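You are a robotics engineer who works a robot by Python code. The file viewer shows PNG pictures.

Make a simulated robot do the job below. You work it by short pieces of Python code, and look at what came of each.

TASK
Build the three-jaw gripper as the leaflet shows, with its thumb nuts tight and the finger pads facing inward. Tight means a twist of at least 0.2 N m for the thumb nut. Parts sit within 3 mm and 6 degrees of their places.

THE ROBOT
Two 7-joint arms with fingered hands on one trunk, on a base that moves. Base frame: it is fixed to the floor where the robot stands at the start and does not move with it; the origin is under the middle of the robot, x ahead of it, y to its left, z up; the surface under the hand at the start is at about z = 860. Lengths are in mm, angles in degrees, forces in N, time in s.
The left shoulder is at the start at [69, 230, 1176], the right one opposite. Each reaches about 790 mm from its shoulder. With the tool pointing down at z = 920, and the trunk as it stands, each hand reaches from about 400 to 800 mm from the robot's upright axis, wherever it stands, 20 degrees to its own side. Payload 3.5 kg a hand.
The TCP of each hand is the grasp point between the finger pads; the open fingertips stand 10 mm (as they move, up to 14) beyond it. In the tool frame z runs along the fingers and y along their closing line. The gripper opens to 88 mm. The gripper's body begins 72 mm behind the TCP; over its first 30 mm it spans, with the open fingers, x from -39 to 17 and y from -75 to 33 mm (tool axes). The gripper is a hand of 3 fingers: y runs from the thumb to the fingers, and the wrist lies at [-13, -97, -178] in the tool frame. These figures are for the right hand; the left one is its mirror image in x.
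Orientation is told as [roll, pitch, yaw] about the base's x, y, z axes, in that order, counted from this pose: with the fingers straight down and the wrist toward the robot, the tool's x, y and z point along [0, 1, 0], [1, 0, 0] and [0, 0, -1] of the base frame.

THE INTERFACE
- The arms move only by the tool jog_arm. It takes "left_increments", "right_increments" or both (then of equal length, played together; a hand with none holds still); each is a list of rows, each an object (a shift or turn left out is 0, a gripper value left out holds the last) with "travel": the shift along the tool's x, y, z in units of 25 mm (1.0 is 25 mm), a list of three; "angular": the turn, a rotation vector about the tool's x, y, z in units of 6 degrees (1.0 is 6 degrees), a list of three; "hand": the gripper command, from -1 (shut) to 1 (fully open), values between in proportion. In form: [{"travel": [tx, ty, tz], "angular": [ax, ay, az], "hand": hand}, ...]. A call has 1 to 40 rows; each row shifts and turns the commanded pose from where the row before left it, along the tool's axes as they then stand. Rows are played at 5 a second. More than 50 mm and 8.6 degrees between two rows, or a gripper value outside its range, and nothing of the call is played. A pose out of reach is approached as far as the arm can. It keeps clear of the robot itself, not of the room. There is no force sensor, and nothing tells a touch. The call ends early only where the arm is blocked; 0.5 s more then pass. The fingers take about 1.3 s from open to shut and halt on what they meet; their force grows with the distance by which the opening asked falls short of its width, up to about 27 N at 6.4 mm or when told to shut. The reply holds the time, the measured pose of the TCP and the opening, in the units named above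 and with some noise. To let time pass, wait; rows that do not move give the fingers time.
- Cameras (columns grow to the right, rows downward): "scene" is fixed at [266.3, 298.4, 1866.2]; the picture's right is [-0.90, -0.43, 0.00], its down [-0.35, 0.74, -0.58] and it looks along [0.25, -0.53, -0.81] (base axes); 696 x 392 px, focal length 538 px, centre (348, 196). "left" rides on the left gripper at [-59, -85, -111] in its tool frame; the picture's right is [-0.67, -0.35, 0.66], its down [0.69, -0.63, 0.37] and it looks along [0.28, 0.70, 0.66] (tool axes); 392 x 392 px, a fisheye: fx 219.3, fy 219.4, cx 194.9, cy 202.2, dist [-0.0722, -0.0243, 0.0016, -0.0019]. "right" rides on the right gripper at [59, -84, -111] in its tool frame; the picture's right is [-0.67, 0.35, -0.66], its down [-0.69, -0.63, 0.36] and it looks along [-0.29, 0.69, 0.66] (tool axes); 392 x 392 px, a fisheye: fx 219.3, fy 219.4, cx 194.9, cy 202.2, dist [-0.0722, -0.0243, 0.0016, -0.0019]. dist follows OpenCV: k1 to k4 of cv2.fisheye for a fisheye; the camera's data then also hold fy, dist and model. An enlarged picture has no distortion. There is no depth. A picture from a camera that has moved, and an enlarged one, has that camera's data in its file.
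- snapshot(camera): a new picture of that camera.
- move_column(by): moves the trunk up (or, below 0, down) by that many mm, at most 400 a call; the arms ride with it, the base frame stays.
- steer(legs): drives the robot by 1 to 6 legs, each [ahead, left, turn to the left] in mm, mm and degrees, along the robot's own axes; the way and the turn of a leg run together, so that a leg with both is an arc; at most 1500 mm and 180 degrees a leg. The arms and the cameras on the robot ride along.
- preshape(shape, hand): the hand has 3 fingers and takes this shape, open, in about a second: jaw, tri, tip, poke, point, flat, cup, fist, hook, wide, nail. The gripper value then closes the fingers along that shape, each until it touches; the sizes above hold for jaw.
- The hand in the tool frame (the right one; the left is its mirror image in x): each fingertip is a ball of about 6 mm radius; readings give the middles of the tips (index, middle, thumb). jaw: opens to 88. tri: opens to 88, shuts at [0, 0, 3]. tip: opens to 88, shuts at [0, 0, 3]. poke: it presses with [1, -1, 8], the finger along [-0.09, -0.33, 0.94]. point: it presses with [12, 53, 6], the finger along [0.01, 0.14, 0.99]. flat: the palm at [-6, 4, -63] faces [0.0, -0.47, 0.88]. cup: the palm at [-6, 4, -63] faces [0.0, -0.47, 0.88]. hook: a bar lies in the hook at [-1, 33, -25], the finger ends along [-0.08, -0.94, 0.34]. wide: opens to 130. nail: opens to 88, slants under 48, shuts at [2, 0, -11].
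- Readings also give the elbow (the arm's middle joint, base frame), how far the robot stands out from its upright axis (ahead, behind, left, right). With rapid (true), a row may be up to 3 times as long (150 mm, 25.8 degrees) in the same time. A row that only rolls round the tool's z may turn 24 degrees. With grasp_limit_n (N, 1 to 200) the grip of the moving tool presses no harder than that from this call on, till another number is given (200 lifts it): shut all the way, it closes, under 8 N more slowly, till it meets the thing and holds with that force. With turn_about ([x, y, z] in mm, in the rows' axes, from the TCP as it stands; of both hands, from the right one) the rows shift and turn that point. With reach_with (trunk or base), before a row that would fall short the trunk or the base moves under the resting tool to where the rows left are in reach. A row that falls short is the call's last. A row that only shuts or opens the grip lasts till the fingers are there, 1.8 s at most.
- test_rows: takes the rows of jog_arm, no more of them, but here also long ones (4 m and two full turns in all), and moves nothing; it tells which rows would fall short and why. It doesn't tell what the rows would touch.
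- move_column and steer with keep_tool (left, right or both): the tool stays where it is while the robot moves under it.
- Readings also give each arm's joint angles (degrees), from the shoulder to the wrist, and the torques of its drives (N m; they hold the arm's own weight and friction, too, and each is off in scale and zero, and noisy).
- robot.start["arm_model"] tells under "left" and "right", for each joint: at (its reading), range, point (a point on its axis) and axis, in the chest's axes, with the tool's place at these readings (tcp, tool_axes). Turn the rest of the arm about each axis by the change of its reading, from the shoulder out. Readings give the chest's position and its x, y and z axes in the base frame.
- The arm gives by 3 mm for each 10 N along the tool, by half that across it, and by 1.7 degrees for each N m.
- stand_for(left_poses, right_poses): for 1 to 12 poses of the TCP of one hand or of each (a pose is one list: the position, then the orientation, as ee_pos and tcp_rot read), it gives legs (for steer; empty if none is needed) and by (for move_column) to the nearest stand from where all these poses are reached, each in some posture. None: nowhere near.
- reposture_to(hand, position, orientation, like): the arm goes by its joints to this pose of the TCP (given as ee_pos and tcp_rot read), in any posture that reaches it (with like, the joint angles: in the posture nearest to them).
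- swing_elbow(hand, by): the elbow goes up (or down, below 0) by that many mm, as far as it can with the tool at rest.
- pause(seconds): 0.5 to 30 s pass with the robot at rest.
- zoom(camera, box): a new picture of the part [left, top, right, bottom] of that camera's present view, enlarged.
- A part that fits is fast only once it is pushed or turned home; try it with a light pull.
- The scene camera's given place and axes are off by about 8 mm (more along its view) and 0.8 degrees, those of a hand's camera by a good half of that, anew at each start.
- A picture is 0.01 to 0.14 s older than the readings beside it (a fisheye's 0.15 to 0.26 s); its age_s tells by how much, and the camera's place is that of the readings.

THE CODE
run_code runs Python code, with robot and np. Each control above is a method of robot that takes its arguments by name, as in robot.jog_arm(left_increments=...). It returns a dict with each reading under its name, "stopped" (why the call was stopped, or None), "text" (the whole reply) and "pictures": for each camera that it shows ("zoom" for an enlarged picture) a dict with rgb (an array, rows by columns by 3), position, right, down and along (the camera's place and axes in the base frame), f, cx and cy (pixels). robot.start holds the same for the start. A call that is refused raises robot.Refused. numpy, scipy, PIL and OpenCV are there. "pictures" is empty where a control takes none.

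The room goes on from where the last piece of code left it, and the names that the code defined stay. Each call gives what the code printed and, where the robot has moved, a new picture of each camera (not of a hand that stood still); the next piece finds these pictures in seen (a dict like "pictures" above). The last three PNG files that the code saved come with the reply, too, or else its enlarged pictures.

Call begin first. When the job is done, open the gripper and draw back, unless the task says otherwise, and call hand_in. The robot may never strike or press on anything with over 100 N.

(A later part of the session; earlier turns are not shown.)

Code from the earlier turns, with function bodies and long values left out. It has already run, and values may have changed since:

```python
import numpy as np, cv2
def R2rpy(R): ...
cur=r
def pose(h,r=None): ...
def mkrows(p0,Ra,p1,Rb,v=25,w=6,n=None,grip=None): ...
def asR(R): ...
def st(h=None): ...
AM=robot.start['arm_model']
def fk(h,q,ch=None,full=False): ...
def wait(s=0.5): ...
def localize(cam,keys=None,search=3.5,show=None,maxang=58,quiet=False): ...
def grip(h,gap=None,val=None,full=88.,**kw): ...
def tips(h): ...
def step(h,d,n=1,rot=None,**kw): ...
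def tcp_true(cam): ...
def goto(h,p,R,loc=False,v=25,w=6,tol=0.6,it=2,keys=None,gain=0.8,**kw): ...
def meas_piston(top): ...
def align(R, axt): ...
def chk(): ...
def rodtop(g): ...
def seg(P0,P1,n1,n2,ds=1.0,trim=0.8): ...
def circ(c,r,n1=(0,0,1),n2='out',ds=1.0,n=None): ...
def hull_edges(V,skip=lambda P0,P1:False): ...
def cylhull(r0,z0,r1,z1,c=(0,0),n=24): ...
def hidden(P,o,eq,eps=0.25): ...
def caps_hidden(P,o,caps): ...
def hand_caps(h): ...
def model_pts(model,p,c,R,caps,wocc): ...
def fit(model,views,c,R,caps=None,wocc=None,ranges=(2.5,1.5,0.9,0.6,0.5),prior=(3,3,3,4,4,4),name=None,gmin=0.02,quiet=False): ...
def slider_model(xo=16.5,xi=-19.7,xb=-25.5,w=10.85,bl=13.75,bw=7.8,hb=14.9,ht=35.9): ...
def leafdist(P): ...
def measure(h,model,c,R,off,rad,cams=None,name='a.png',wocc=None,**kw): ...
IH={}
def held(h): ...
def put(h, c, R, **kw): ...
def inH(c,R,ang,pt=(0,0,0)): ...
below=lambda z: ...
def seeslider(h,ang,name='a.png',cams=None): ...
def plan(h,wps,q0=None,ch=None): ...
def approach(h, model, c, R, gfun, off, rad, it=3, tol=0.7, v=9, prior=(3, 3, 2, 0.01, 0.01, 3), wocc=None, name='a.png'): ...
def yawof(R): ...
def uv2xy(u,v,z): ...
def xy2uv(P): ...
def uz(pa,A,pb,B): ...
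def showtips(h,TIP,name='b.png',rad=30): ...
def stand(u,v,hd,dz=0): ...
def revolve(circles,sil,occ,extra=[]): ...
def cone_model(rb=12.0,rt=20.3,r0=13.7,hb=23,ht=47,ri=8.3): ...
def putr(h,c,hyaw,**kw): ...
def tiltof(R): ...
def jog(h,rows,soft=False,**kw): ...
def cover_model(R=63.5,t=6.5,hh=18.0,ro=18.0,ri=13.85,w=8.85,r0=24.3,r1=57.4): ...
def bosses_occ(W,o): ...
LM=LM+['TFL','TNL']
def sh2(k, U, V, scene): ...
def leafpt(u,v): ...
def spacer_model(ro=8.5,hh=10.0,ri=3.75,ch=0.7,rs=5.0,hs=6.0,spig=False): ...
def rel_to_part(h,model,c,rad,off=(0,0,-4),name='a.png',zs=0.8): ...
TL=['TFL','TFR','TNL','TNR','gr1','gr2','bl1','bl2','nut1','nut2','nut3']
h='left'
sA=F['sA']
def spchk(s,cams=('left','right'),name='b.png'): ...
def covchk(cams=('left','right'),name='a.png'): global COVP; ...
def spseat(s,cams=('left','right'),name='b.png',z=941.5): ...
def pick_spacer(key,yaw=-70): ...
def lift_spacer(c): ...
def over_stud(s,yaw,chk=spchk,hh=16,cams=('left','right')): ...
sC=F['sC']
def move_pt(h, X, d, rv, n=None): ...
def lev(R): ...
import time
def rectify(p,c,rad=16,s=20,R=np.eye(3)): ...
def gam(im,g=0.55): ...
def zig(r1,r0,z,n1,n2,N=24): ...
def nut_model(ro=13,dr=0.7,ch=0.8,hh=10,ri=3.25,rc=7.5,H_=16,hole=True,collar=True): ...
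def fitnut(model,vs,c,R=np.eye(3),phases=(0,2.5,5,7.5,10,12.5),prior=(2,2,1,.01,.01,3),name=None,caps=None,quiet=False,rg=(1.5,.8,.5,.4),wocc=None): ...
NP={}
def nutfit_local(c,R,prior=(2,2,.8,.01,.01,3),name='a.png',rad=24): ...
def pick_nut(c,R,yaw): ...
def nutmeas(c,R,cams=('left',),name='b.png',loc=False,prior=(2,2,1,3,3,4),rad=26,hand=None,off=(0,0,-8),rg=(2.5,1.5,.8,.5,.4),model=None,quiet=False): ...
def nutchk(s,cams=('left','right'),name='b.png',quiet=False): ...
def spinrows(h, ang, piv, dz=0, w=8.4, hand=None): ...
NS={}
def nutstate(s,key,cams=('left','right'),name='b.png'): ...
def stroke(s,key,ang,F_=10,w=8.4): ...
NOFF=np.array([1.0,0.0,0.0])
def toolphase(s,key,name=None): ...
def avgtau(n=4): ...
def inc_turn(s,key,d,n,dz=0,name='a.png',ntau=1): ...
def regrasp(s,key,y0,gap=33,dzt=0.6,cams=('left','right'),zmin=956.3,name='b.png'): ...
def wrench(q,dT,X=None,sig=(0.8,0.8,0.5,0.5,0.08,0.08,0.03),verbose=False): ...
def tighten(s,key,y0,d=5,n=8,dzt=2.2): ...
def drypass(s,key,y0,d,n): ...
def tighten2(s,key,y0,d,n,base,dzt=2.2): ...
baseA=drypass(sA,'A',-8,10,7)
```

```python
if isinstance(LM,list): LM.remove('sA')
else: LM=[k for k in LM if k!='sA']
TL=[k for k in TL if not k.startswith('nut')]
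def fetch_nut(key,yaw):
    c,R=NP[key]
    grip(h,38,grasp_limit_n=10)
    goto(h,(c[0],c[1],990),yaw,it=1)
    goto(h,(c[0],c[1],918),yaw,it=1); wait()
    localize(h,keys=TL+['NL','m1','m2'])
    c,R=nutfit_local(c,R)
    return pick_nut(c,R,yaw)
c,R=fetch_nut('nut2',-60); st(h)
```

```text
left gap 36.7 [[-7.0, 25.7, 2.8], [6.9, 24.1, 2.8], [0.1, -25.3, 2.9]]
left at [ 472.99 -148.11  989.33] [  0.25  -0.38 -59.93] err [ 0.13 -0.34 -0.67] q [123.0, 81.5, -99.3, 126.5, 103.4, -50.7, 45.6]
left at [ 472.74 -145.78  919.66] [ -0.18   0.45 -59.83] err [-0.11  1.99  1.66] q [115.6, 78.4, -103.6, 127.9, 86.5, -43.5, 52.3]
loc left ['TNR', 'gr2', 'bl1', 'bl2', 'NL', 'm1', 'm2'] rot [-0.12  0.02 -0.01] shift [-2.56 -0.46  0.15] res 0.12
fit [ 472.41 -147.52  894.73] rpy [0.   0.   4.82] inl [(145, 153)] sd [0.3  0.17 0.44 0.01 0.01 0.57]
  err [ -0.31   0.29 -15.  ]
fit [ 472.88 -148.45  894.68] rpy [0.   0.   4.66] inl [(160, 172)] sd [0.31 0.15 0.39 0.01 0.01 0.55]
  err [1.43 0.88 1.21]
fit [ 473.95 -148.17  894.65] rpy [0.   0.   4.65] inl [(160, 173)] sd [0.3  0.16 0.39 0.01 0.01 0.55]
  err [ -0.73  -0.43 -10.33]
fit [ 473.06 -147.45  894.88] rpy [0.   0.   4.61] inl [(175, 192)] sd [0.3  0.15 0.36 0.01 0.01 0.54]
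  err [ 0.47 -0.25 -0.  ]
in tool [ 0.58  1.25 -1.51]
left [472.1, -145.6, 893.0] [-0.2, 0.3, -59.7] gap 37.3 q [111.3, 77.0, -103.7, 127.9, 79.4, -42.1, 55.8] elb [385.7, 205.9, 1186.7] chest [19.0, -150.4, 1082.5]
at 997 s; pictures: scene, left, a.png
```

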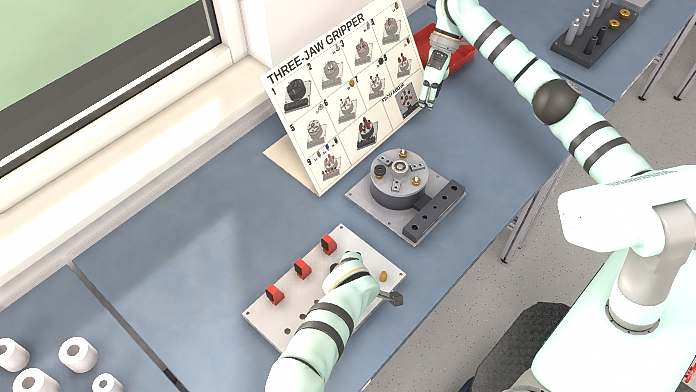

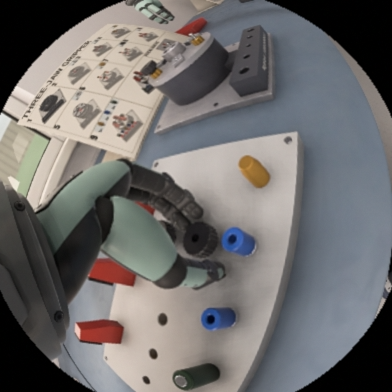

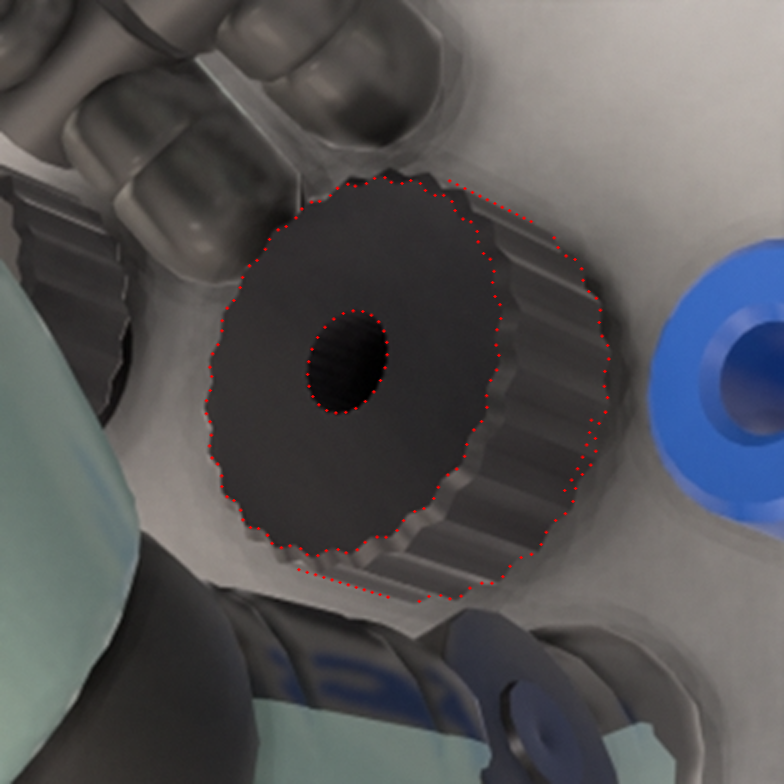

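```python
def lift_nut(c,R):
    grip(h,val=-1,grasp_limit_n=10); wait(1.0); tips(h)
    step(h,(0,0,10),n=3); step(h,(0,0,88),n=5); wait(); tips(h)
    p,Rt=tcp_true(h)
    return nutmeas(p+Rt@np.array([1.0,-0.3,-1.4]),R)
def centre_nut(s,yaw,via=-46):
    putr(h,(s[0],s[1],992),via,it=1)
    putr(h,(s[0],s[1],982),yaw,it=1); wait(); localize(h,quiet=True)
    putr(h,(s[0],s[1],972),yaw,it=1); wait()
    b,c2,R2=nutchk(s)
    move_pt(h,s+b,(-b[0]*.7,-b[1]*.7,2.5-b[2]),lev(R2)*0.8); wait(); b,c2,R2=nutchk(s,quiet=True)
    for i in range(3):
        if np.linalg.norm(b[:2])<0.6: break
        step(h,(-b[0]*.6,-b[1]*.6,0.3*(2-b[2]))); wait(); b,c2,R2=nutchk(s,quiet=True)
    return b,c2,R2
lift_nut(c,R)
b,c2,R2=centre_nut(sC,0); st(h)
```

```text
left gap 18.7 [[-8.6, 15.5, 4.7], [7.3, 15.4, 3.8], [-0.3, -15.8, 1.4]]
left gap 18.6 [[-7.3, 13.8, 4.0], [7.8, 14.8, 2.8], [-0.3, -15.8, 1.4]]
left gap 17.2 [[-7.3, 13.8, 4.0], [7.4, 14.9, 2.5], [0.2, -17.0, 2.4]]
fit [ 470.01 -143.82  992.72] rpy [ 1.12 -0.19  4.28] inl [(108, 127)] sd [0.44 0.26 0.55 1.   0.63 0.88]
  in hand [ 0.31 -1.28 -1.48] z in tool [ -0.91   0.66 -57.29]
left at [ 448.44 -407.27  990.74] [ -1.    -0.57 -46.05] err [ 0.42 -3.89  0.2 ] q [133.2, 29.9, -100.5, 90.6, 102.2, -57.4, 83.3]
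left at [ 447.45 -398.79  979.78] [-0.95 -0.76 -0.17] err [-1.21  3.77 -0.76] q [145.0, 14.4, -113.1, 81.1, 122.6, -78.4, 129.9]
left at [ 447.26 -403.26  970.53] [-0.74 -0.72  0.24] err [-1.4  -0.71 -0.01] q [144.2, 13.1, -113.5, 80.2, 122.3, -78.2, 130.6]
fit [ 447.45 -401.8   971.55] rpy [-0.69  0.16 66.65] inl [(93, 107), (137, 147)] sd [0.09 0.09 0.07 0.32 0.52 0.73]
  in hand [ 0.84 -0.82 -1.08] z in tool [ -0.34   0.2  -57.3 ]
bottom [0.24 0.31 3.81] top z 971.55 tilt [0.42 0.57] hand yaw [-0.76 -0.76  0.18]
bottom [ 0.33 -0.21  2.02] top z 969.76 tilt [ 0.11 -0.13] hand yaw [-0.45 -0.07  0.17]
left [448.3, -402.6, 968.1] [-0.5, -0.1, 0.2] gap 18.0 q [143.6, 13.0, -113.2, 79.4, 122.9, -78.5, 129.8] elb [323.1, -123.8, 1260.1] chest [18.9, -151.5, 1078.9]
at 1010 s; pictures: scene, left, b.png
```

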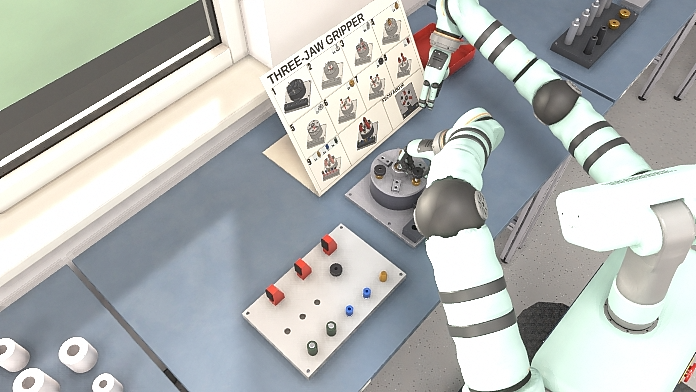

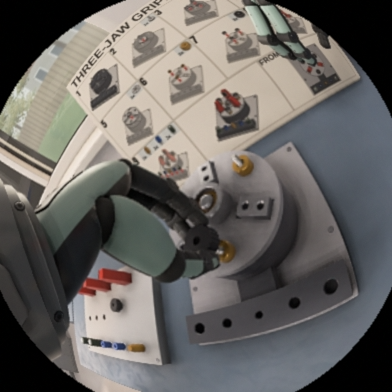

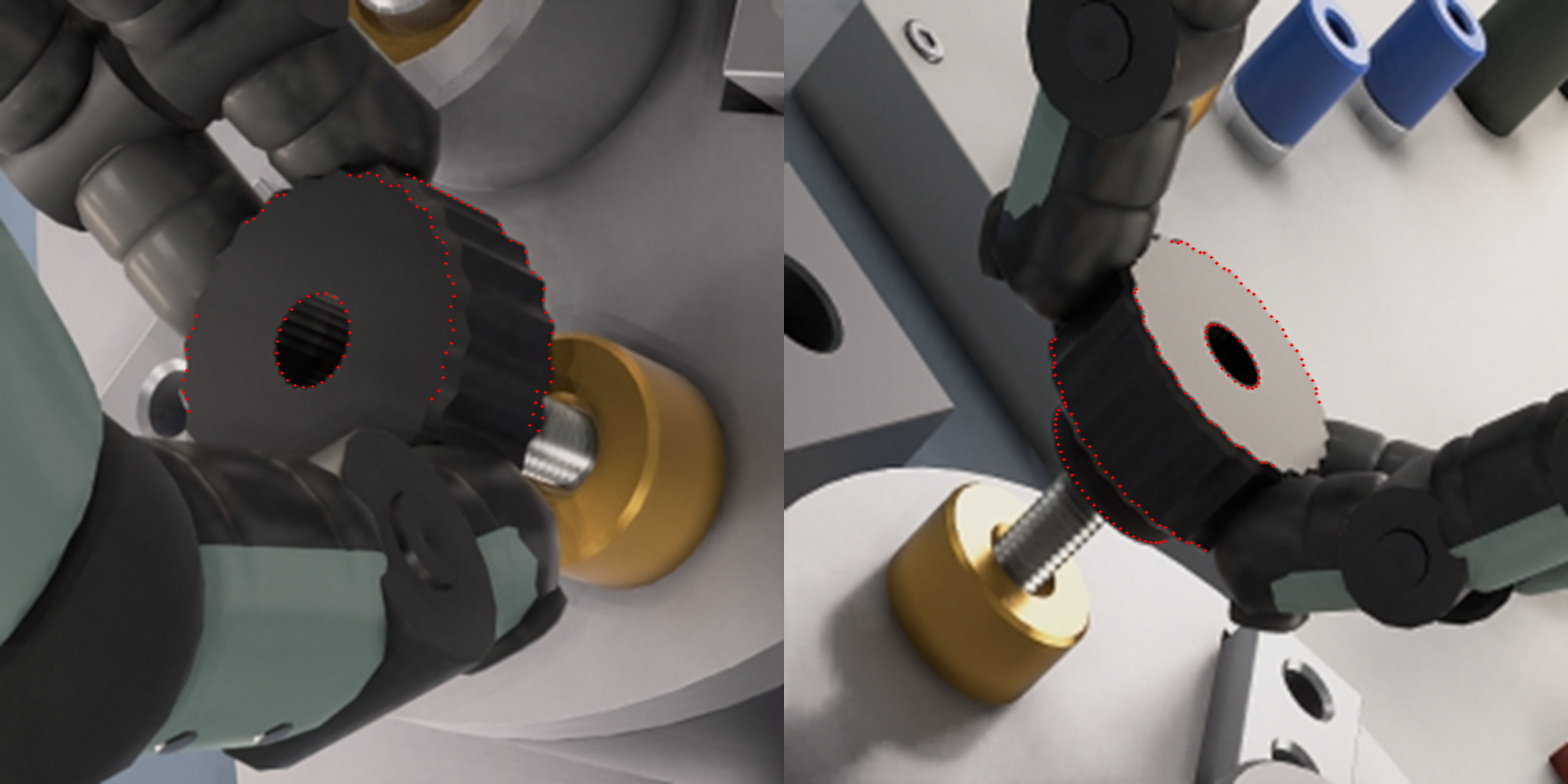

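```python
print(AM['left']['range'])
print(robot.test_rows(left_increments=spinrows(h,-125,IH[h][0]))['text'][:400])
def seat_on_thread(s,b,c2):
    step(h,(-b[0]*.5,-b[1]*.5,-b[2]-3.5),n=3); wait(); b,c2,R2=nutchk(s,quiet=True)
    if c2[2]>965.5: print('not in'); return b,c2,R2
    step(h,(-b[0]*.5,-b[1]*.5,960.6-c2[2]),n=3); wait(); b,c2,R2=nutchk(s,quiet=True); zprev=c2[2]
    for i in range(4):
        step(h,(-b[0]*.5,-b[1]*.5,-1.2),n=2); wait(); b,c2,R2=nutchk(s,quiet=True); print(IH[h][0],cur['left_joint torques'])
        if zprev-c2[2]<0.35: break
        zprev=c2[2]
    return b,c2,R2
b,c2,R2=seat_on_thread(sC,b,c2)
```

```text
[[-66.0, 170.0], [-23.0, 147.0], [-147.0, 147.0], [2.0, 144.0], [-164.0, 164.0], [-164.0, 164.0], [-172.0, 172.0]]
every row is in reach
left fingertips at the last pose, as now bent (base frame): [[434.0, -410.0, 965.0], [446.0, -419.0, 965.0], [457.0, -389.0, 966.0]]
bottom [ 0.16 -0.58 -2.92] top z 964.81 tilt [-1.74 -0.25] hand yaw [-0.42 -0.06  0.17]
bottom [ 0.12  0.04 -7.53] top z 960.21 tilt [-0.25  0.18] hand yaw [-0.42 -0.07  0.15]
bottom [ 0.08  0.01 -7.52] top z 960.22 tilt [-0.24  0.28] hand yaw [-0.44 -0.09  0.14]
[ 0.47 -1.26 -1.4 ] [11.95, 9.4, 0.97, -3.67, -0.32, -0.56, 0.04]
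at 1014 s; pictures: scene, left, b.png
```

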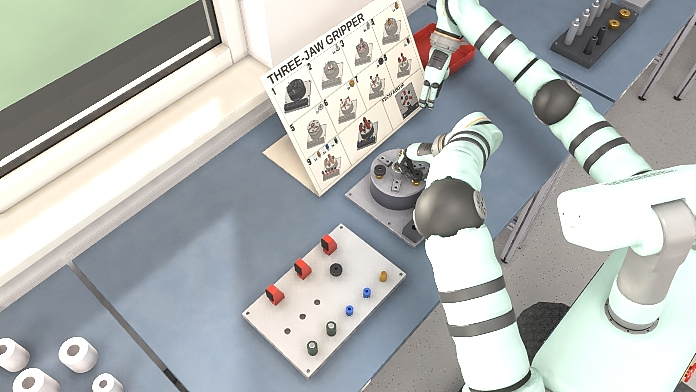

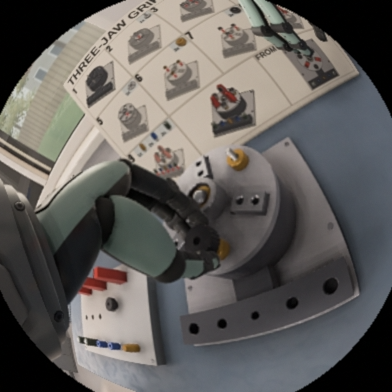

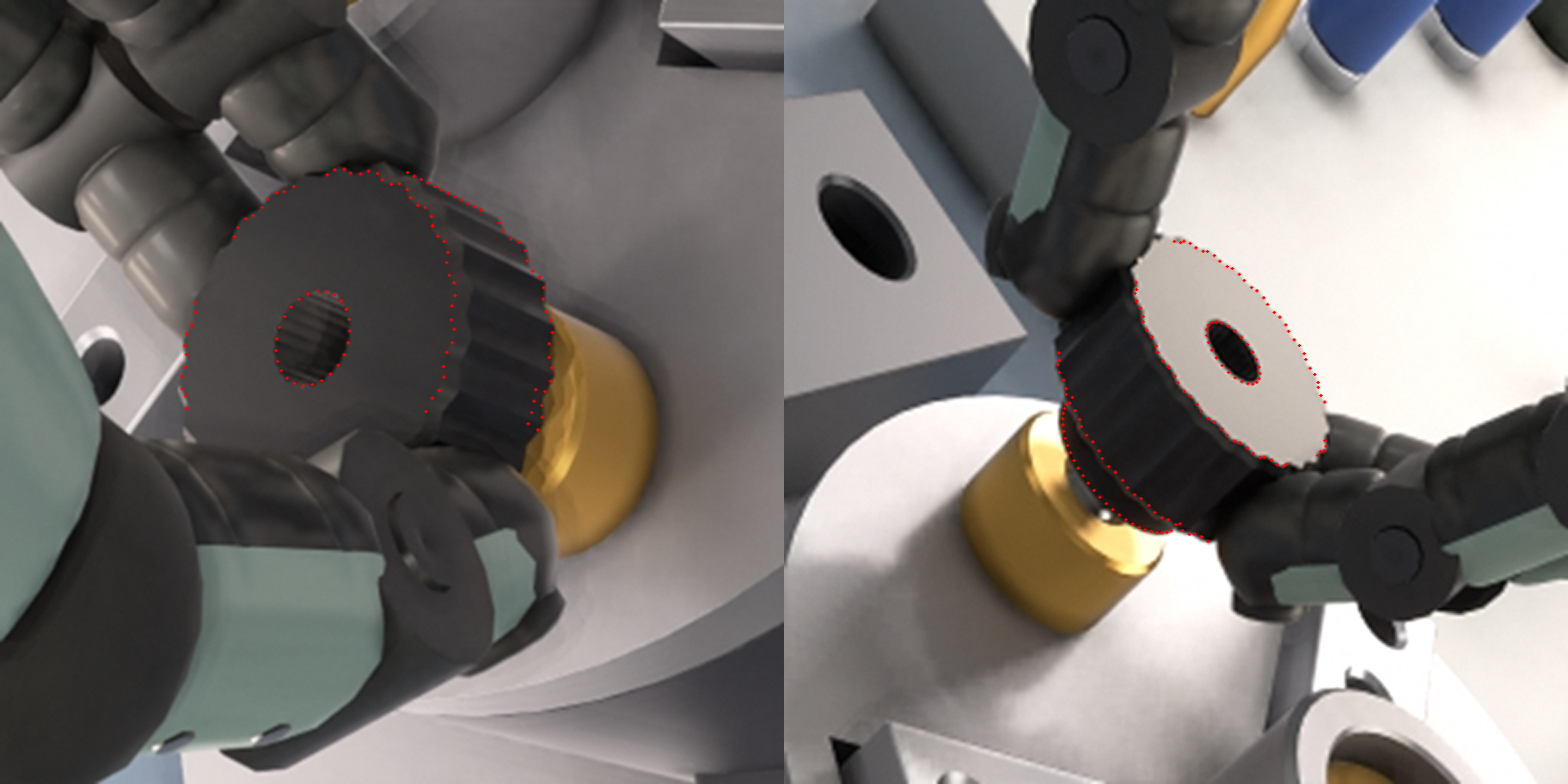

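```python
def quickcycle(s,key,y0,ang,zmin=957.0,dzt=1.3,gap=31.5,F_=10):
    # open, swing back raised, centre on the nut by the hand camera, close, turn
    grip(h,gap)
    p,Rt=pose(h); yaw=R2rpy(Rt)[2]; z=NS[key][0]
    jog(h,mkrows(p,Rt,p+[0,0,2.5],Rt,n=1)+spinrows(h,y0-yaw,NOFF)); wait()
    for i in range(3):
        ph,y,it,inf=toolphase(s,key); p,Rt=pose(h)
        e=Rt@(it-NOFF*[1,1,0]+[0,0,min(dzt,z-zmin)])
        if i and np.linalg.norm(e[:2])<1.0 and abs(e[2])<0.9: break
        jog(h,mkrows(p,Rt,p+e*np.array([.7,.7,.9]),asR(y0) if i==0 else Rt,n=1)); wait()
    grip(h,val=-1,grasp_limit_n=F_); wait(0.5)
    jog(h,spinrows(h,-ang,it*[1,1,0],dz=-ang/360)); wait()
    NS[key]=(z-(ang-5)/360,NS[key][1])
    print('   cycle: in tool',it,inf,'est top %.2f'%NS[key][0],cur[h+'_fingertips'],cur[h+'_joint torques'][4:])
    t=np.array(cur[h+'_fingertips'])
    if t[2,1]>-11 or min(t[0,1],t[1,1])<8: raise RuntimeError('grip lost')
t0=time.time()
jog(h,spinrows(h,-125,IH[h][0],dz=-0.35)); wait(); tips(h)
NS['C']=(959.9,0)
regrasp(sC,'C',0,gap=31.5,dzt=1.3,zmin=957)
stroke(sC,'C',125); NS['C']=(NS['C'][0]-0.33,0)
for i in range(4): quickcycle(sC,'C',0,125)
regrasp(sC,'C',0,gap=31.5,dzt=1.3,zmin=957); st(h); print(time.time()-t0)
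```

```text
left gap 18.1 [[-6.7, 13.0, 2.6], [7.8, 14.1, 2.2], [-0.3, -16.2, 3.5]]
left gap 30.4 [[-6.8, 20.7, 3.1], [7.9, 20.8, 3.2], [-0.1, -22.8, 3.4]]
 nut C top 959.90 phase 4.2 off [-0.06 -0.04] [(146, 178), (207, 218)] in tool [ 1.57 -0.4  -1.44] yaw -0.2
left gap 20.2 [[-7.2, 15.7, 3.3], [6.8, 16.2, 2.5], [-0.8, -16.4, 2.3]]
 after stroke [[-7.2, 15.7, 3.3], [6.8, 16.2, 2.5], [1.2, -16.4, 3.0]] [17.31, 4.9, 5.03, 0.61, 0.55, 0.66, 0.14]
left gap 30.4 [[-7.2, 20.7, 2.7], [7.3, 21.9, 2.8], [0.2, -22.8, 2.8]]
left gap 18.9 [[-6.8, 16.8, 2.9], [7.7, 15.8, 3.9], [-0.2, -14.8, 2.3]]
   cycle: in tool [ 0.53 -0.08 -1.63] [(158, 184)] est top 959.24 [[-7.1, 14.7, 3.2], [7.8, 15.4, 3.2], [-0.4, -15.8, 2.3]] [0.77, 0.53, 0.15]
left gap 31.3 [[-7.5, 20.6, 2.4], [7.1, 21.6, 2.2], [0.0, -22.7, 2.5]]
left gap 22.0 [[-6.9, 16.4, 3.4], [7.1, 16.9, 2.6], [-0.2, -15.2, 2.4]]
   cycle: in tool [ 0.97  0.56 -1.9 ] [(163, 186)] est top 958.91 [[-7.0, 14.9, 2.4], [7.0, 15.1, 3.7], [0.5, -16.4, 2.2]] [1.18, 0.74, 0.19]
left gap 32.1 [[-6.7, 21.2, 3.2], [6.4, 21.7, 3.3], [-0.4, -23.2, 1.1]]
left gap 17.3 [[-7.7, 13.4, 5.1], [7.5, 15.8, 3.2], [0.0, -16.3, 1.9]]
   cycle: in tool [ 0.7  -0.62 -0.76] [(161, 179)] est top 958.57 [[-6.8, 13.4, 3.1], [8.2, 14.2, 3.6], [0.4, -16.6, 3.5]] [1.06, 0.51, 0.18]
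left gap 30.5 [[-7.8, 21.3, 3.2], [7.3, 21.9, 3.1], [-0.3, -22.7, 2.5]]
left gap 20.5 [[-7.9, 15.9, 3.2], [7.5, 17.5, 3.2], [0.0, -15.2, 2.1]]
   cycle: in tool [ 1.12  0.58 -1.24] [(164, 180)] est top 958.24 [[-6.6, 15.1, 3.1], [8.8, 15.3, 3.0], [0.9, -16.4, 1.4]] [1.03, 0.48, 0.17]
left gap 30.3 [[-7.0, 20.0, 3.1], [8.0, 21.3, 3.7], [0.0, -23.8, 2.7]]
 nut C top 958.22 phase 1.8 off [-0.11 -0.04] [(157, 184), (208, 218)] in tool [ 1.07 -0.16 -0.96] yaw -0.0
left [446.8, -403.5, 955.6] [-0.4, 0.3, 0.0] gap 30.5 q [141.4, 12.4, -112.8, 79.4, 121.0, -78.5, 130.8] elb [326.3, -125.0, 1254.5] chest [18.6, -152.2, 1082.4]
197.28861117362976
at 1090 s; pictures: scene, left, b.png
```

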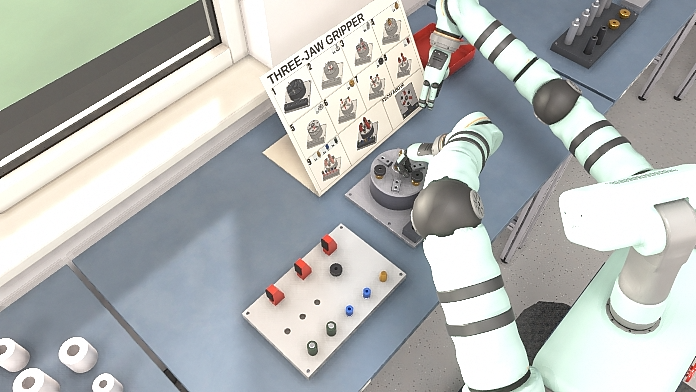

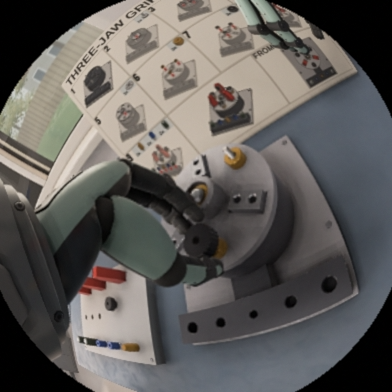

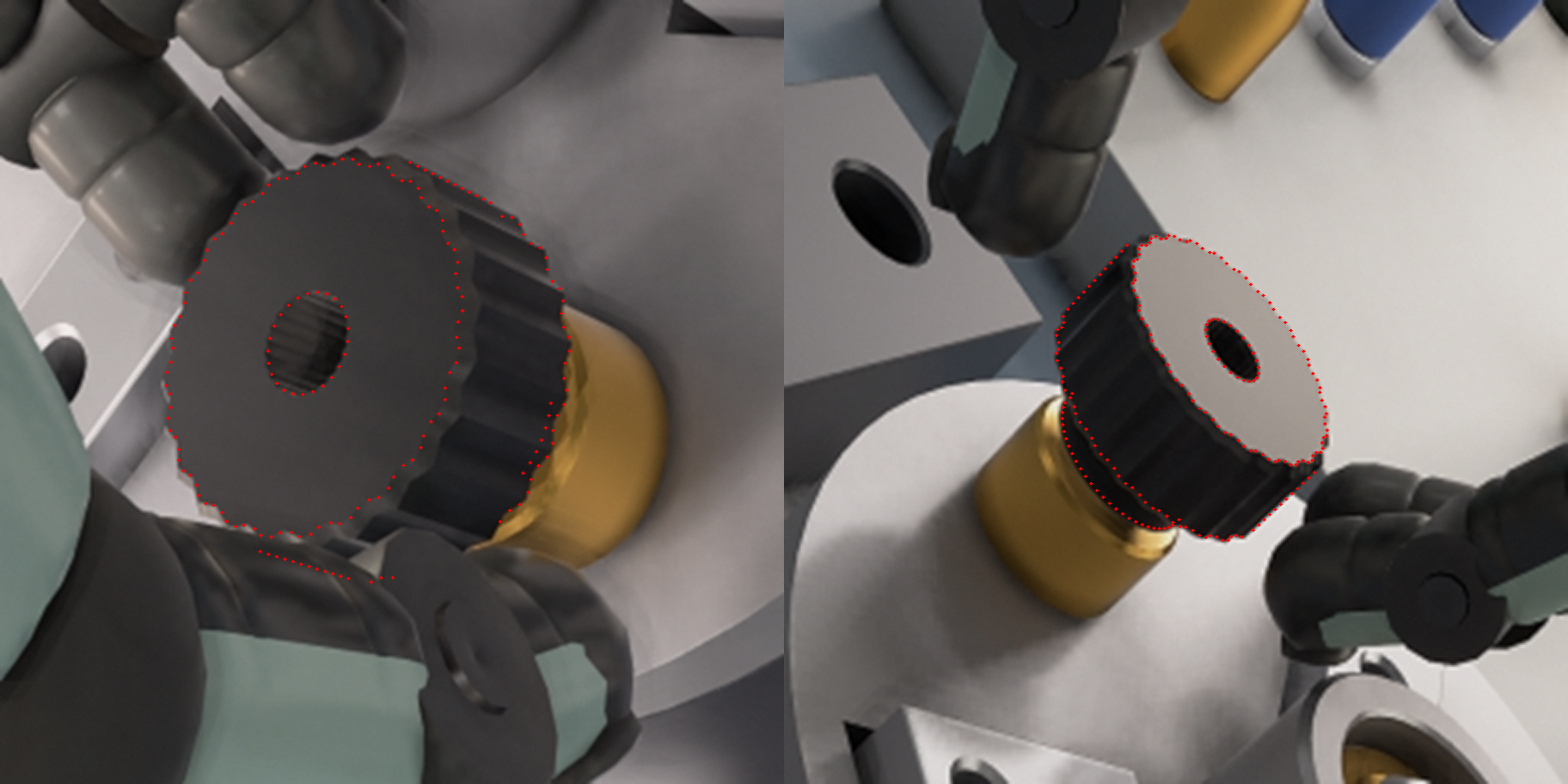

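```python
stroke(sC,'C',125); NS['C']=(NS['C'][0]-0.33,0)
for i in range(4): quickcycle(sC,'C',0,125,zmin=956.6)
regrasp(sC,'C',-50,gap=32,dzt=1.5,zmin=954.5); st(h)
```

```text
left gap 19.6 [[-7.0, 14.5, 2.7], [7.8, 15.1, 3.5], [-0.1, -17.1, 2.1]]
 after stroke [[-8.5, 13.7, 2.7], [7.3, 14.8, 3.9], [-0.1, -17.1, 2.1]] [16.42, 5.27, 4.35, 0.31, 0.45, 0.22, 0.13]
left gap 30.2 [[-8.0, 20.5, 2.9], [8.6, 22.1, 4.5], [0.0, -21.8, 3.4]]
left gap 20.5 [[-7.7, 15.4, 3.2], [8.6, 16.7, 2.8], [0.1, -15.9, 1.8]]
   cycle: in tool [ 1.35  0.35 -1.05] [(160, 180)] est top 957.56 [[-8.1, 14.5, 3.5], [6.7, 15.8, 2.5], [0.1, -15.9, 1.8]] [0.57, 0.73, 0.07]
left gap 30.0 [[-7.4, 20.5, 2.9], [8.1, 21.2, 3.4], [-0.2, -22.6, 3.2]]
left gap 21.2 [[-6.8, 16.7, 3.5], [6.3, 17.7, 2.9], [-0.1, -15.3, 2.0]]
   cycle: in tool [ 0.75  0.53 -0.89] [(153, 184)] est top 957.23 [[-6.8, 16.7, 3.5], [7.6, 15.8, 2.5], [-0.7, -16.1, 1.8]] [0.58, 0.86, 0.08]
left gap 30.9 [[-8.5, 21.7, 3.5], [7.5, 21.2, 3.3], [1.0, -22.3, 2.0]]
left gap 21.1 [[-8.1, 15.0, 2.9], [7.8, 16.6, 3.1], [-0.1, -15.5, 1.7]]
   cycle: in tool [0.96 0.19 0.16] [(156, 179)] est top 956.89 [[-6.8, 13.9, 3.1], [6.3, 15.7, 2.7], [-1.0, -17.4, 4.0]] [0.73, 0.97, 0.09]
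left gap 33.3 [[-6.3, 22.1, 2.3], [6.6, 22.1, 3.4], [0.0, -23.1, 1.7]]
left gap 21.6 [[-6.7, 15.8, 3.5], [7.4, 16.6, 3.0], [-0.3, -15.9, 1.5]]
   cycle: in tool [ 1.2  -0.35  0.08] [(153, 175)] est top 956.56 [[-7.1, 13.4, 2.8], [8.2, 15.6, 3.0], [1.4, -17.6, 1.2]] [0.49, 0.69, 0.06]
left gap 31.6 [[-7.9, 20.3, 2.3], [7.2, 21.0, 2.9], [-0.2, -22.2, 1.4]]
 nut C top 956.57 phase 2.5 off [-0.05 -0.02] [(163, 181), (134, 151)] in tool [ 0.06  0.   -1.59] yaw -50.2
left [447.7, -401.5, 953.8] [0.0, 0.3, -50.2] gap 32.8 q [128.0, 29.6, -100.4, 92.2, 96.3, -55.1, 81.1] elb [396.9, -43.6, 1229.4] chest [16.8, -151.6, 1082.4]
at 1153 s; pictures: scene, left, b.png
```

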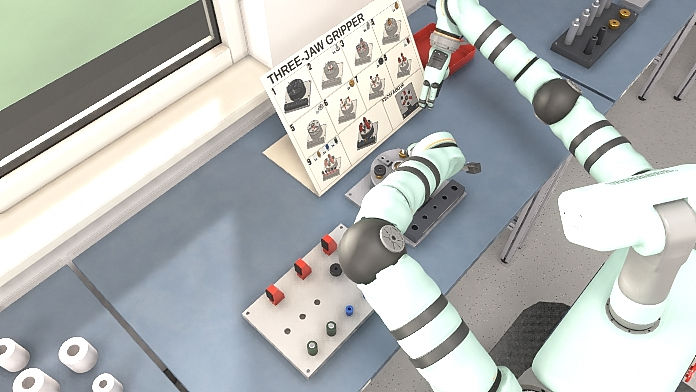

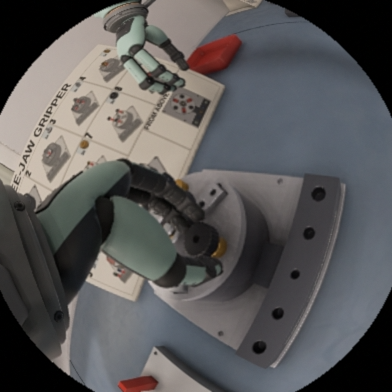

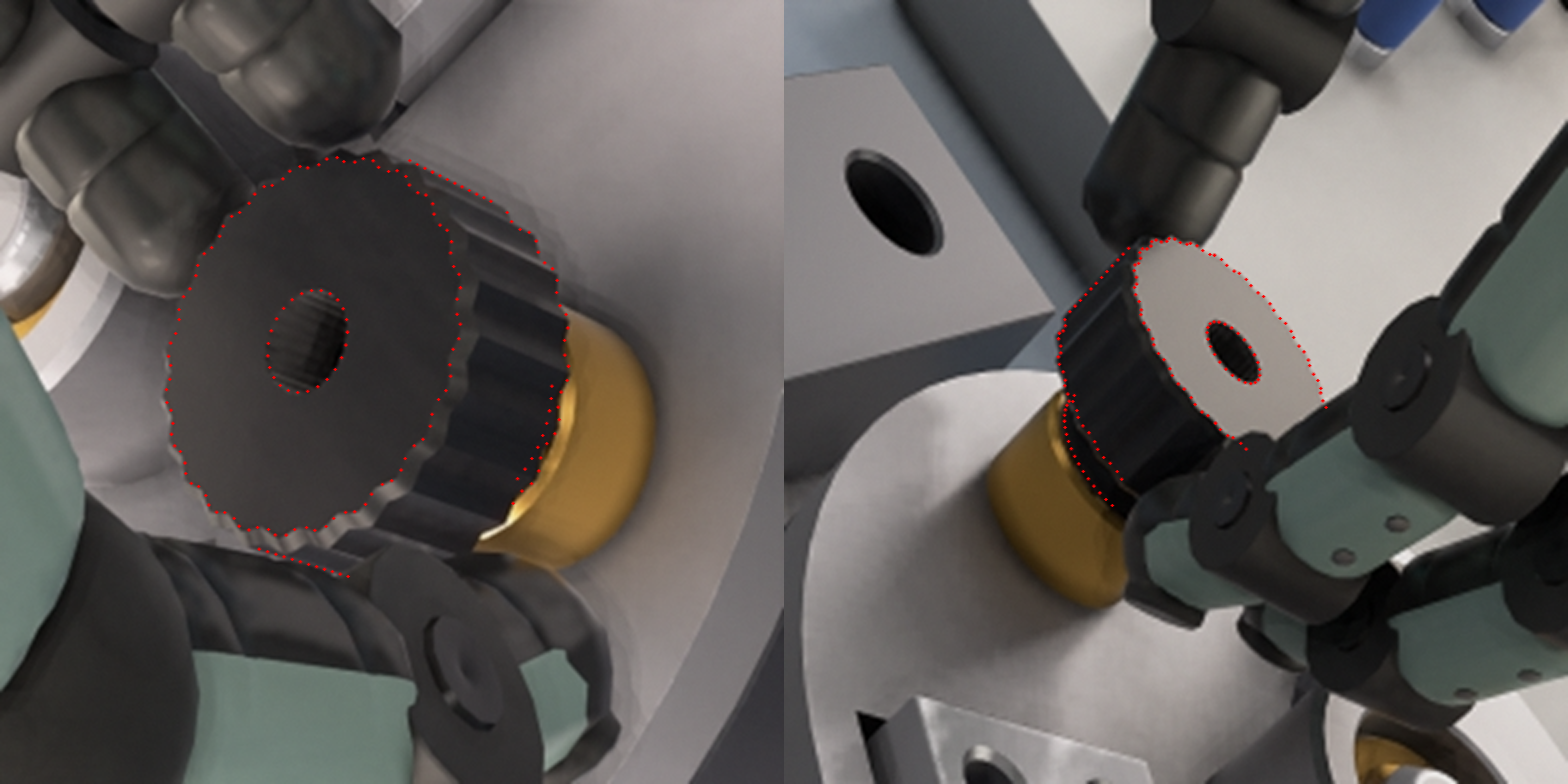

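```python
wait(); st(h); print(NS)
def tighten3(s,key,y0,d,n,base,dzt=2.2,Mstop=0.34,lagmax=30,F_=200):
    regrasp(s,key,y0,dzt=dzt,zmin=953,gap=32); ph00=NS[key][1]
    grip(h,val=-1,grasp_limit_n=F_); wait(1.0)
    ph0,ya,it,_=toolphase(s,key); piv=it*[1,1,0]; tot=0; log=[]
    for i in range(n):
        jog(h,spinrows(h,-d,piv,w=5)); T=avgtau(2)
        ph,y,it,inf=toolphase(s,key,name='a.png'); dn=(ph-ph0+12)%15-12; tot+=dn; ph0=ph
        T0=np.array([np.interp(-y,-base[:,0],base[:,1+j]) for j in range(7)]); q=np.array(cur[h+'_joint angles'])
        x,sd=wrench(q,T-T0,X=fk(h,q)[0]+pose(h)[1]@(it+[0,0,5])); t=np.array(cur[h+'_fingertips'])
        print('  yaw %.0f nut %.1f total %.1f'%(y,dn,tot),'tool',it,'dT',(T-T0)[4:],'F',x[:3].round(1),'Mz %.2f'%x[5],t.tolist()); log.append((y,tot,x[5]))
        if t[2,1]>-12 or min(t[0,1],t[1,1])<9: print('  SLIP'); step(h,(0,0,15),n=2); break
        if -x[5]>=Mstop or (ya-y)+tot>lagmax: break
    grip(h,32); wait(); nutstate(s,key); print('phase change mod 15:',(NS[key][1]-ph00+12)%15-12); return log
baseC=drypass(sC,'C',-48,11,7); print(baseC)
NS['C']=(956.57,NS['C'][1])
log=tighten3(sC,'C',-52,8,9,baseC)
```

```text
left [447.7, -401.5, 953.8] [0.0, 0.3, -50.2] gap 32.8 q [128.0, 29.6, -100.4, 92.2, 96.3, -55.1, 81.1] elb [396.9, -43.6, 1229.4] chest [16.7, -151.5, 1082.4]
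{'A': (np.float64(956.1578934149418), np.float64(1.2535784082232182)), 'C': (np.float64(956.5687487747991), np.float64(2.4836128753396793))}
left gap 33.8 [[-8.9, 22.1, 3.1], [7.4, 23.0, 3.1], [-0.2, -23.1, 2.0]]
 nut C top 957.01 phase 2.2 off [-0.32  0.17] [(163, 180)] in tool [0.7  0.1  0.37] yaw -47.8
[[ -58.6    14.34    6.11    4.73   -2.48   -0.13    0.14    0.12]
 [ -69.7    14.86    5.55    5.     -2.1    -0.06    0.21    0.12]
 [ -80.6    15.16    5.41    5.19   -1.75    0.04    0.29    0.12]
 [ -91.7    15.53    5.28    5.35   -1.29    0.11    0.31    0.11]
 [-102.9    15.82    5.26    5.29   -0.85    0.22    0.31    0.11]
 [-113.8    16.09    5.33    5.09   -0.4     0.29    0.29    0.11]
 [-124.8    16.31    5.16    4.79   -0.24    0.35    0.27    0.1 ]]
left gap 34.0 [[-8.9, 22.1, 3.1], [7.4, 23.0, 3.1], [-0.2, -23.1, 2.0]]
 nut C top 956.55 phase 2.4 off [-0.11  0.03] [(159, 182), (133, 144)] in tool [ 0.94 -0.48 -1.42] yaw -51.7
left gap 22.5 [[-7.1, 15.2, 2.1], [8.7, 14.9, 3.5], [-0.3, -16.2, 2.4]]
  yaw -60 nut -8.7 total -8.7 tool [ 2.1  -0.65 -1.98] dT [-0.25 -0.18 -0.07] F [1.7 0.9 2. ] Mz -0.07 [[-7.7, 13.7, 2.7], [8.5, 14.9, 2.7], [0.3, -16.2, 2.3]]
  yaw -68 nut -11.5 total -20.2 tool [ 2.29 -1.42 -2.22] dT [-0.59 -0.01 -0.05] F [ 3.5 -1.6  2.1] Mz -0.01 [[-6.9, 12.8, 2.1], [5.6, 14.4, 3.4], [1.9, -16.1, 2.4]]
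  yaw -76 nut -7.7 total -27.9 tool [ 2.22 -0.91 -2.25] dT [-0.07  0.06 -0.02] F [0.7 0.  1.5] Mz -0.04 [[-7.6, 13.9, 1.9], [6.2, 15.6, 2.8], [1.2, -16.5, 2.9]]
  yaw -83 nut -5.3 total -33.2 tool [ 3.07 -1.28 -1.83] dT [-0.2   0.44 -0.02] F [ 1.4 -2.5  1.5] Mz -0.04 [[-8.1, 11.3, 1.5], [5.2, 15.0, 3.0], [-1.1, -14.6, 1.8]]
  yaw -92 nut -4.5 total -37.7 tool [ 4.39 -0.79 -1.28] dT [0.05 0.29 0.01] F [ 0.  -1.1  1.4] Mz -0.02 [[-7.5, 10.9, 3.3], [7.6, 14.0, 3.4], [-0.2, -15.3, 1.7]]
  yaw -100 nut -5.1 total -42.8 tool [ 4.36 -1.69 -1.93] dT [-0.4   0.52 -0.1 ] F [ 2.7 -3.3  1.6] Mz -0.02 [[-7.5, 10.9, 3.3], [8.3, 14.9, 2.8], [0.1, -14.8, 2.0]]
  yaw -108 nut 1.1 total -41.7 tool [ 5.29 -1.21 -1.71] dT [-0.46  0.7  -0.14] F [ 3.2 -4.8  1.2] Mz -0.02 [[-7.0, 10.2, 2.7], [8.3, 14.9, 2.8], [0.7, -15.0, 2.6]]
  yaw -116 nut -8.1 total -49.8 tool [ 4.61 -1.79 -2.17] dT [-0.43  1.2  -0.19] F [ 3.8 -7.7  1.9] Mz -0.01 [[-7.9, 10.4, 2.3], [8.3, 14.9, 2.8], [0.7, -15.0, 2.6]]
  yaw -124 nut -10.5 total -60.3 tool [ 4.6  -1.29 -1.96] dT [-0.22  0.87 -0.16] F [ 2.5 -5.6  1.1] Mz -0.01 [[-6.9, 10.0, 1.3], [5.8, 13.9, 3.3], [0.7, -15.0, 2.6]]
left gap 32.2 [[-8.7, 20.7, 3.9], [6.5, 22.3, 3.3], [0.2, -23.8, 2.5]]
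 nut C top 956.39 phase 1.7 off [-0.07 -0.08] [(133, 164), (140, 148)] in tool [ 3.28 -1.99 -0.97] yaw -123.6
phase change mod 15: -0.6511439184630348
at 1196 s; pictures: scene, left, a.png, b.png
```

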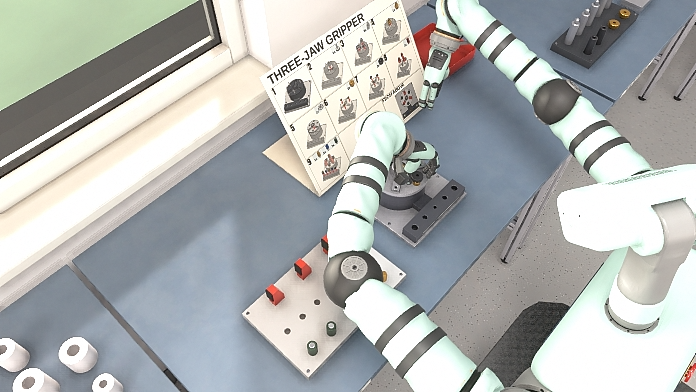

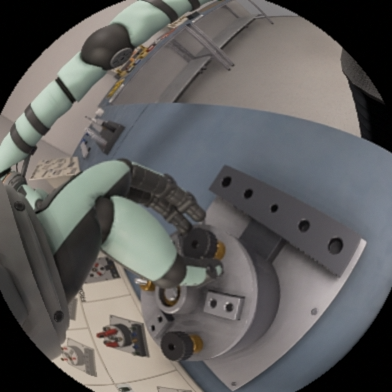

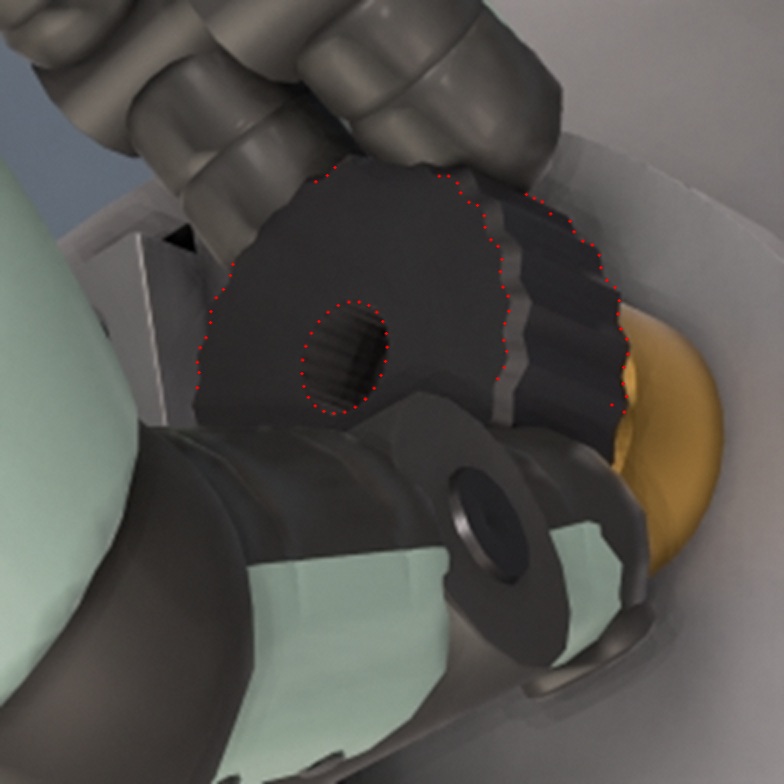

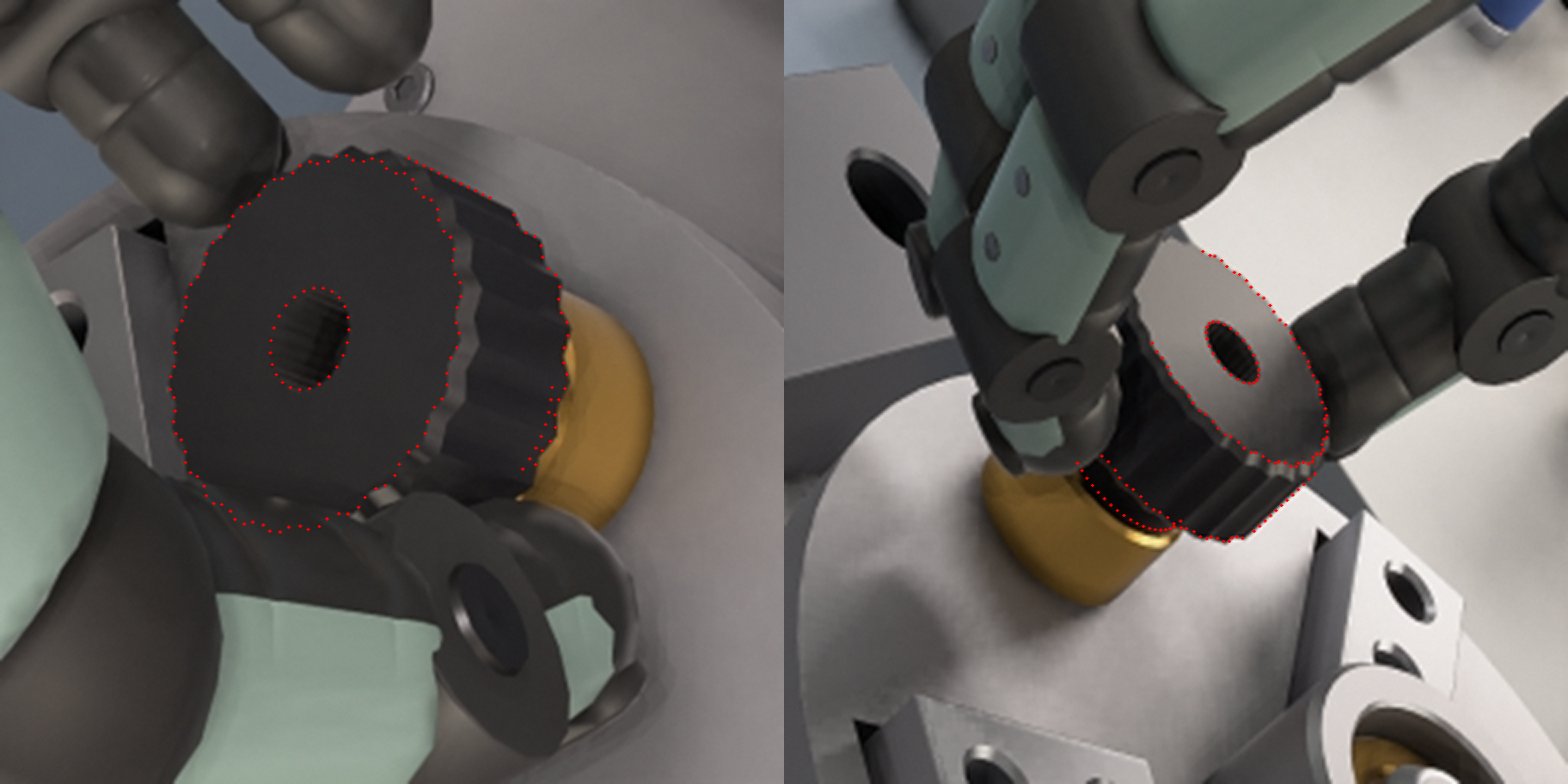

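```python
def tighten3(s,key,y0,d,n,base,dzt=2.2,Mstop=0.34,lagmax=30,F_=200):
    regrasp(s,key,y0,dzt=dzt,zmin=953,gap=32); ph00=NS[key][1]
    grip(h,val=-1,grasp_limit_n=F_); wait(1.0)
    ph0,ya,it,_=toolphase(s,key); it0=np.array([0.7,-0.7,it[2]]); tot=0; log=[]
    for i in range(n):
        rows=spinrows(h,-d,it*[1,1,0],w=5); cor=np.clip((it-it0)*[.4,.4,0],-0.8,0.8)
        rows[0]['travel']=[float(a+b/25) for a,b in zip(rows[0]['travel'],cor)]
        jog(h,rows); T=avgtau(2)
        ph,y,it,inf=toolphase(s,key,name='a.png'); dn=(ph-ph0+12.5)%15-12.5; tot+=dn; ph0=ph
        T0=np.array([np.interp(-y,-base[:,0],base[:,1+j]) for j in range(7)]); q=np.array(cur[h+'_joint angles'])
        x,sd=wrench(q,T-T0,X=fk(h,q)[0]+pose(h)[1]@(it+[0,0,5])); t=np.array(cur[h+'_fingertips'])
        print('  yaw %.0f nut %.1f total %.1f'%(y,dn,tot),'tool',it,'dT',(T-T0)[4:],'F',x[:3].round(1),'Mz %.2f'%x[5],t.tolist()); log.append((y,tot,x[5]))
        if t[2,1]>-12 or min(t[0,1],t[1,1])<9: print('  SLIP'); step(h,(0,0,15),n=2); break
        if -x[5]>=Mstop or (ya-y)+tot>lagmax: break
    grip(h,32); wait(); nutstate(s,key); print('phase change mod 15:',(NS[key][1]-ph00+12)%15-12); return log
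log=tighten3(sC,'C',-52,8,9,baseC)
```

```text
left gap 32.1 [[-8.7, 20.7, 3.9], [6.5, 22.3, 3.3], [0.7, -23.1, 2.5]]
 nut C top 956.40 phase 1.6 off [-0.11 -0.  ] [(157, 184), (135, 140)] in tool [ 1.11 -0.54 -1.97] yaw -51.8
left gap 15.4 [[-6.5, 13.2, 3.3], [8.4, 13.5, 2.9], [-0.1, -15.9, 1.8]]
  yaw -60 nut -6.9 total -6.9 tool [ 0.77 -1.25 -2.63] dT [ 0.   -0.05 -0.05] F [0.1 0.7 1.1] Mz -0.07 [[-9.3, 11.4, 3.9], [8.4, 13.5, 2.9], [0.2, -16.2, 1.4]]
  yaw -68 nut -8.8 total -15.7 tool [ 0.84 -1.29 -2.73] dT [ 0.22 -0.09 -0.06] F [-1.1  2.7  1.9] Mz -0.11 [[-9.3, 11.4, 3.9], [8.4, 13.5, 2.9], [0.2, -16.2, 1.4]]
  yaw -76 nut -6.8 total -22.5 tool [ 2.5  -0.9  -2.49] dT [-0.35 -0.41 -0.15] F [2.9 2.3 2.1] Mz -0.10 [[-5.1, 14.2, 3.2], [9.2, 15.0, 2.8], [0.9, -15.7, 1.7]]
  yaw -84 nut -4.3 total -26.8 tool [ 1.11 -1.05 -2.37] dT [-0.03  0.   -0.09] F [0.8 2.1 4.3] Mz -0.15 [[-9.8, 11.4, 3.3], [4.8, 14.8, 3.5], [2.6, -14.8, 1.8]]
  yaw -92 nut 0.0 total -26.8 tool [ 0.9  -0.58 -2.51] dT [ 0.12 -0.26 -0.01] F [-0.3  2.8  1.6] Mz -0.04 [[-7.5, 12.8, 3.0], [9.4, 13.4, 3.3], [-0.2, -15.6, 2.0]]
  yaw -99 nut -1.2 total -27.9 tool [ 1.08 -0.16 -2.66] dT [ 0.31 -0.14  0.03] F [-1.4  2.6  2.2] Mz -0.03 [[-12.8, 7.8, 2.1], [7.2, 16.1, 3.5], [-0.1, -14.8, 1.9]]
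  SLIP
left gap 31.0 [[-7.8, 21.2, 3.6], [7.6, 22.5, 3.3], [-0.3, -21.6, 2.8]]
 nut C top 956.25 phase 7.3 off [ 0.01 -0.08] [(125, 146), (94, 107)] in tool [ 0.66  1.43 14.66] yaw -99.6
phase change mod 15: -9.311109596934479
at 1217 s; pictures: scene, left, a.png, b.png
```

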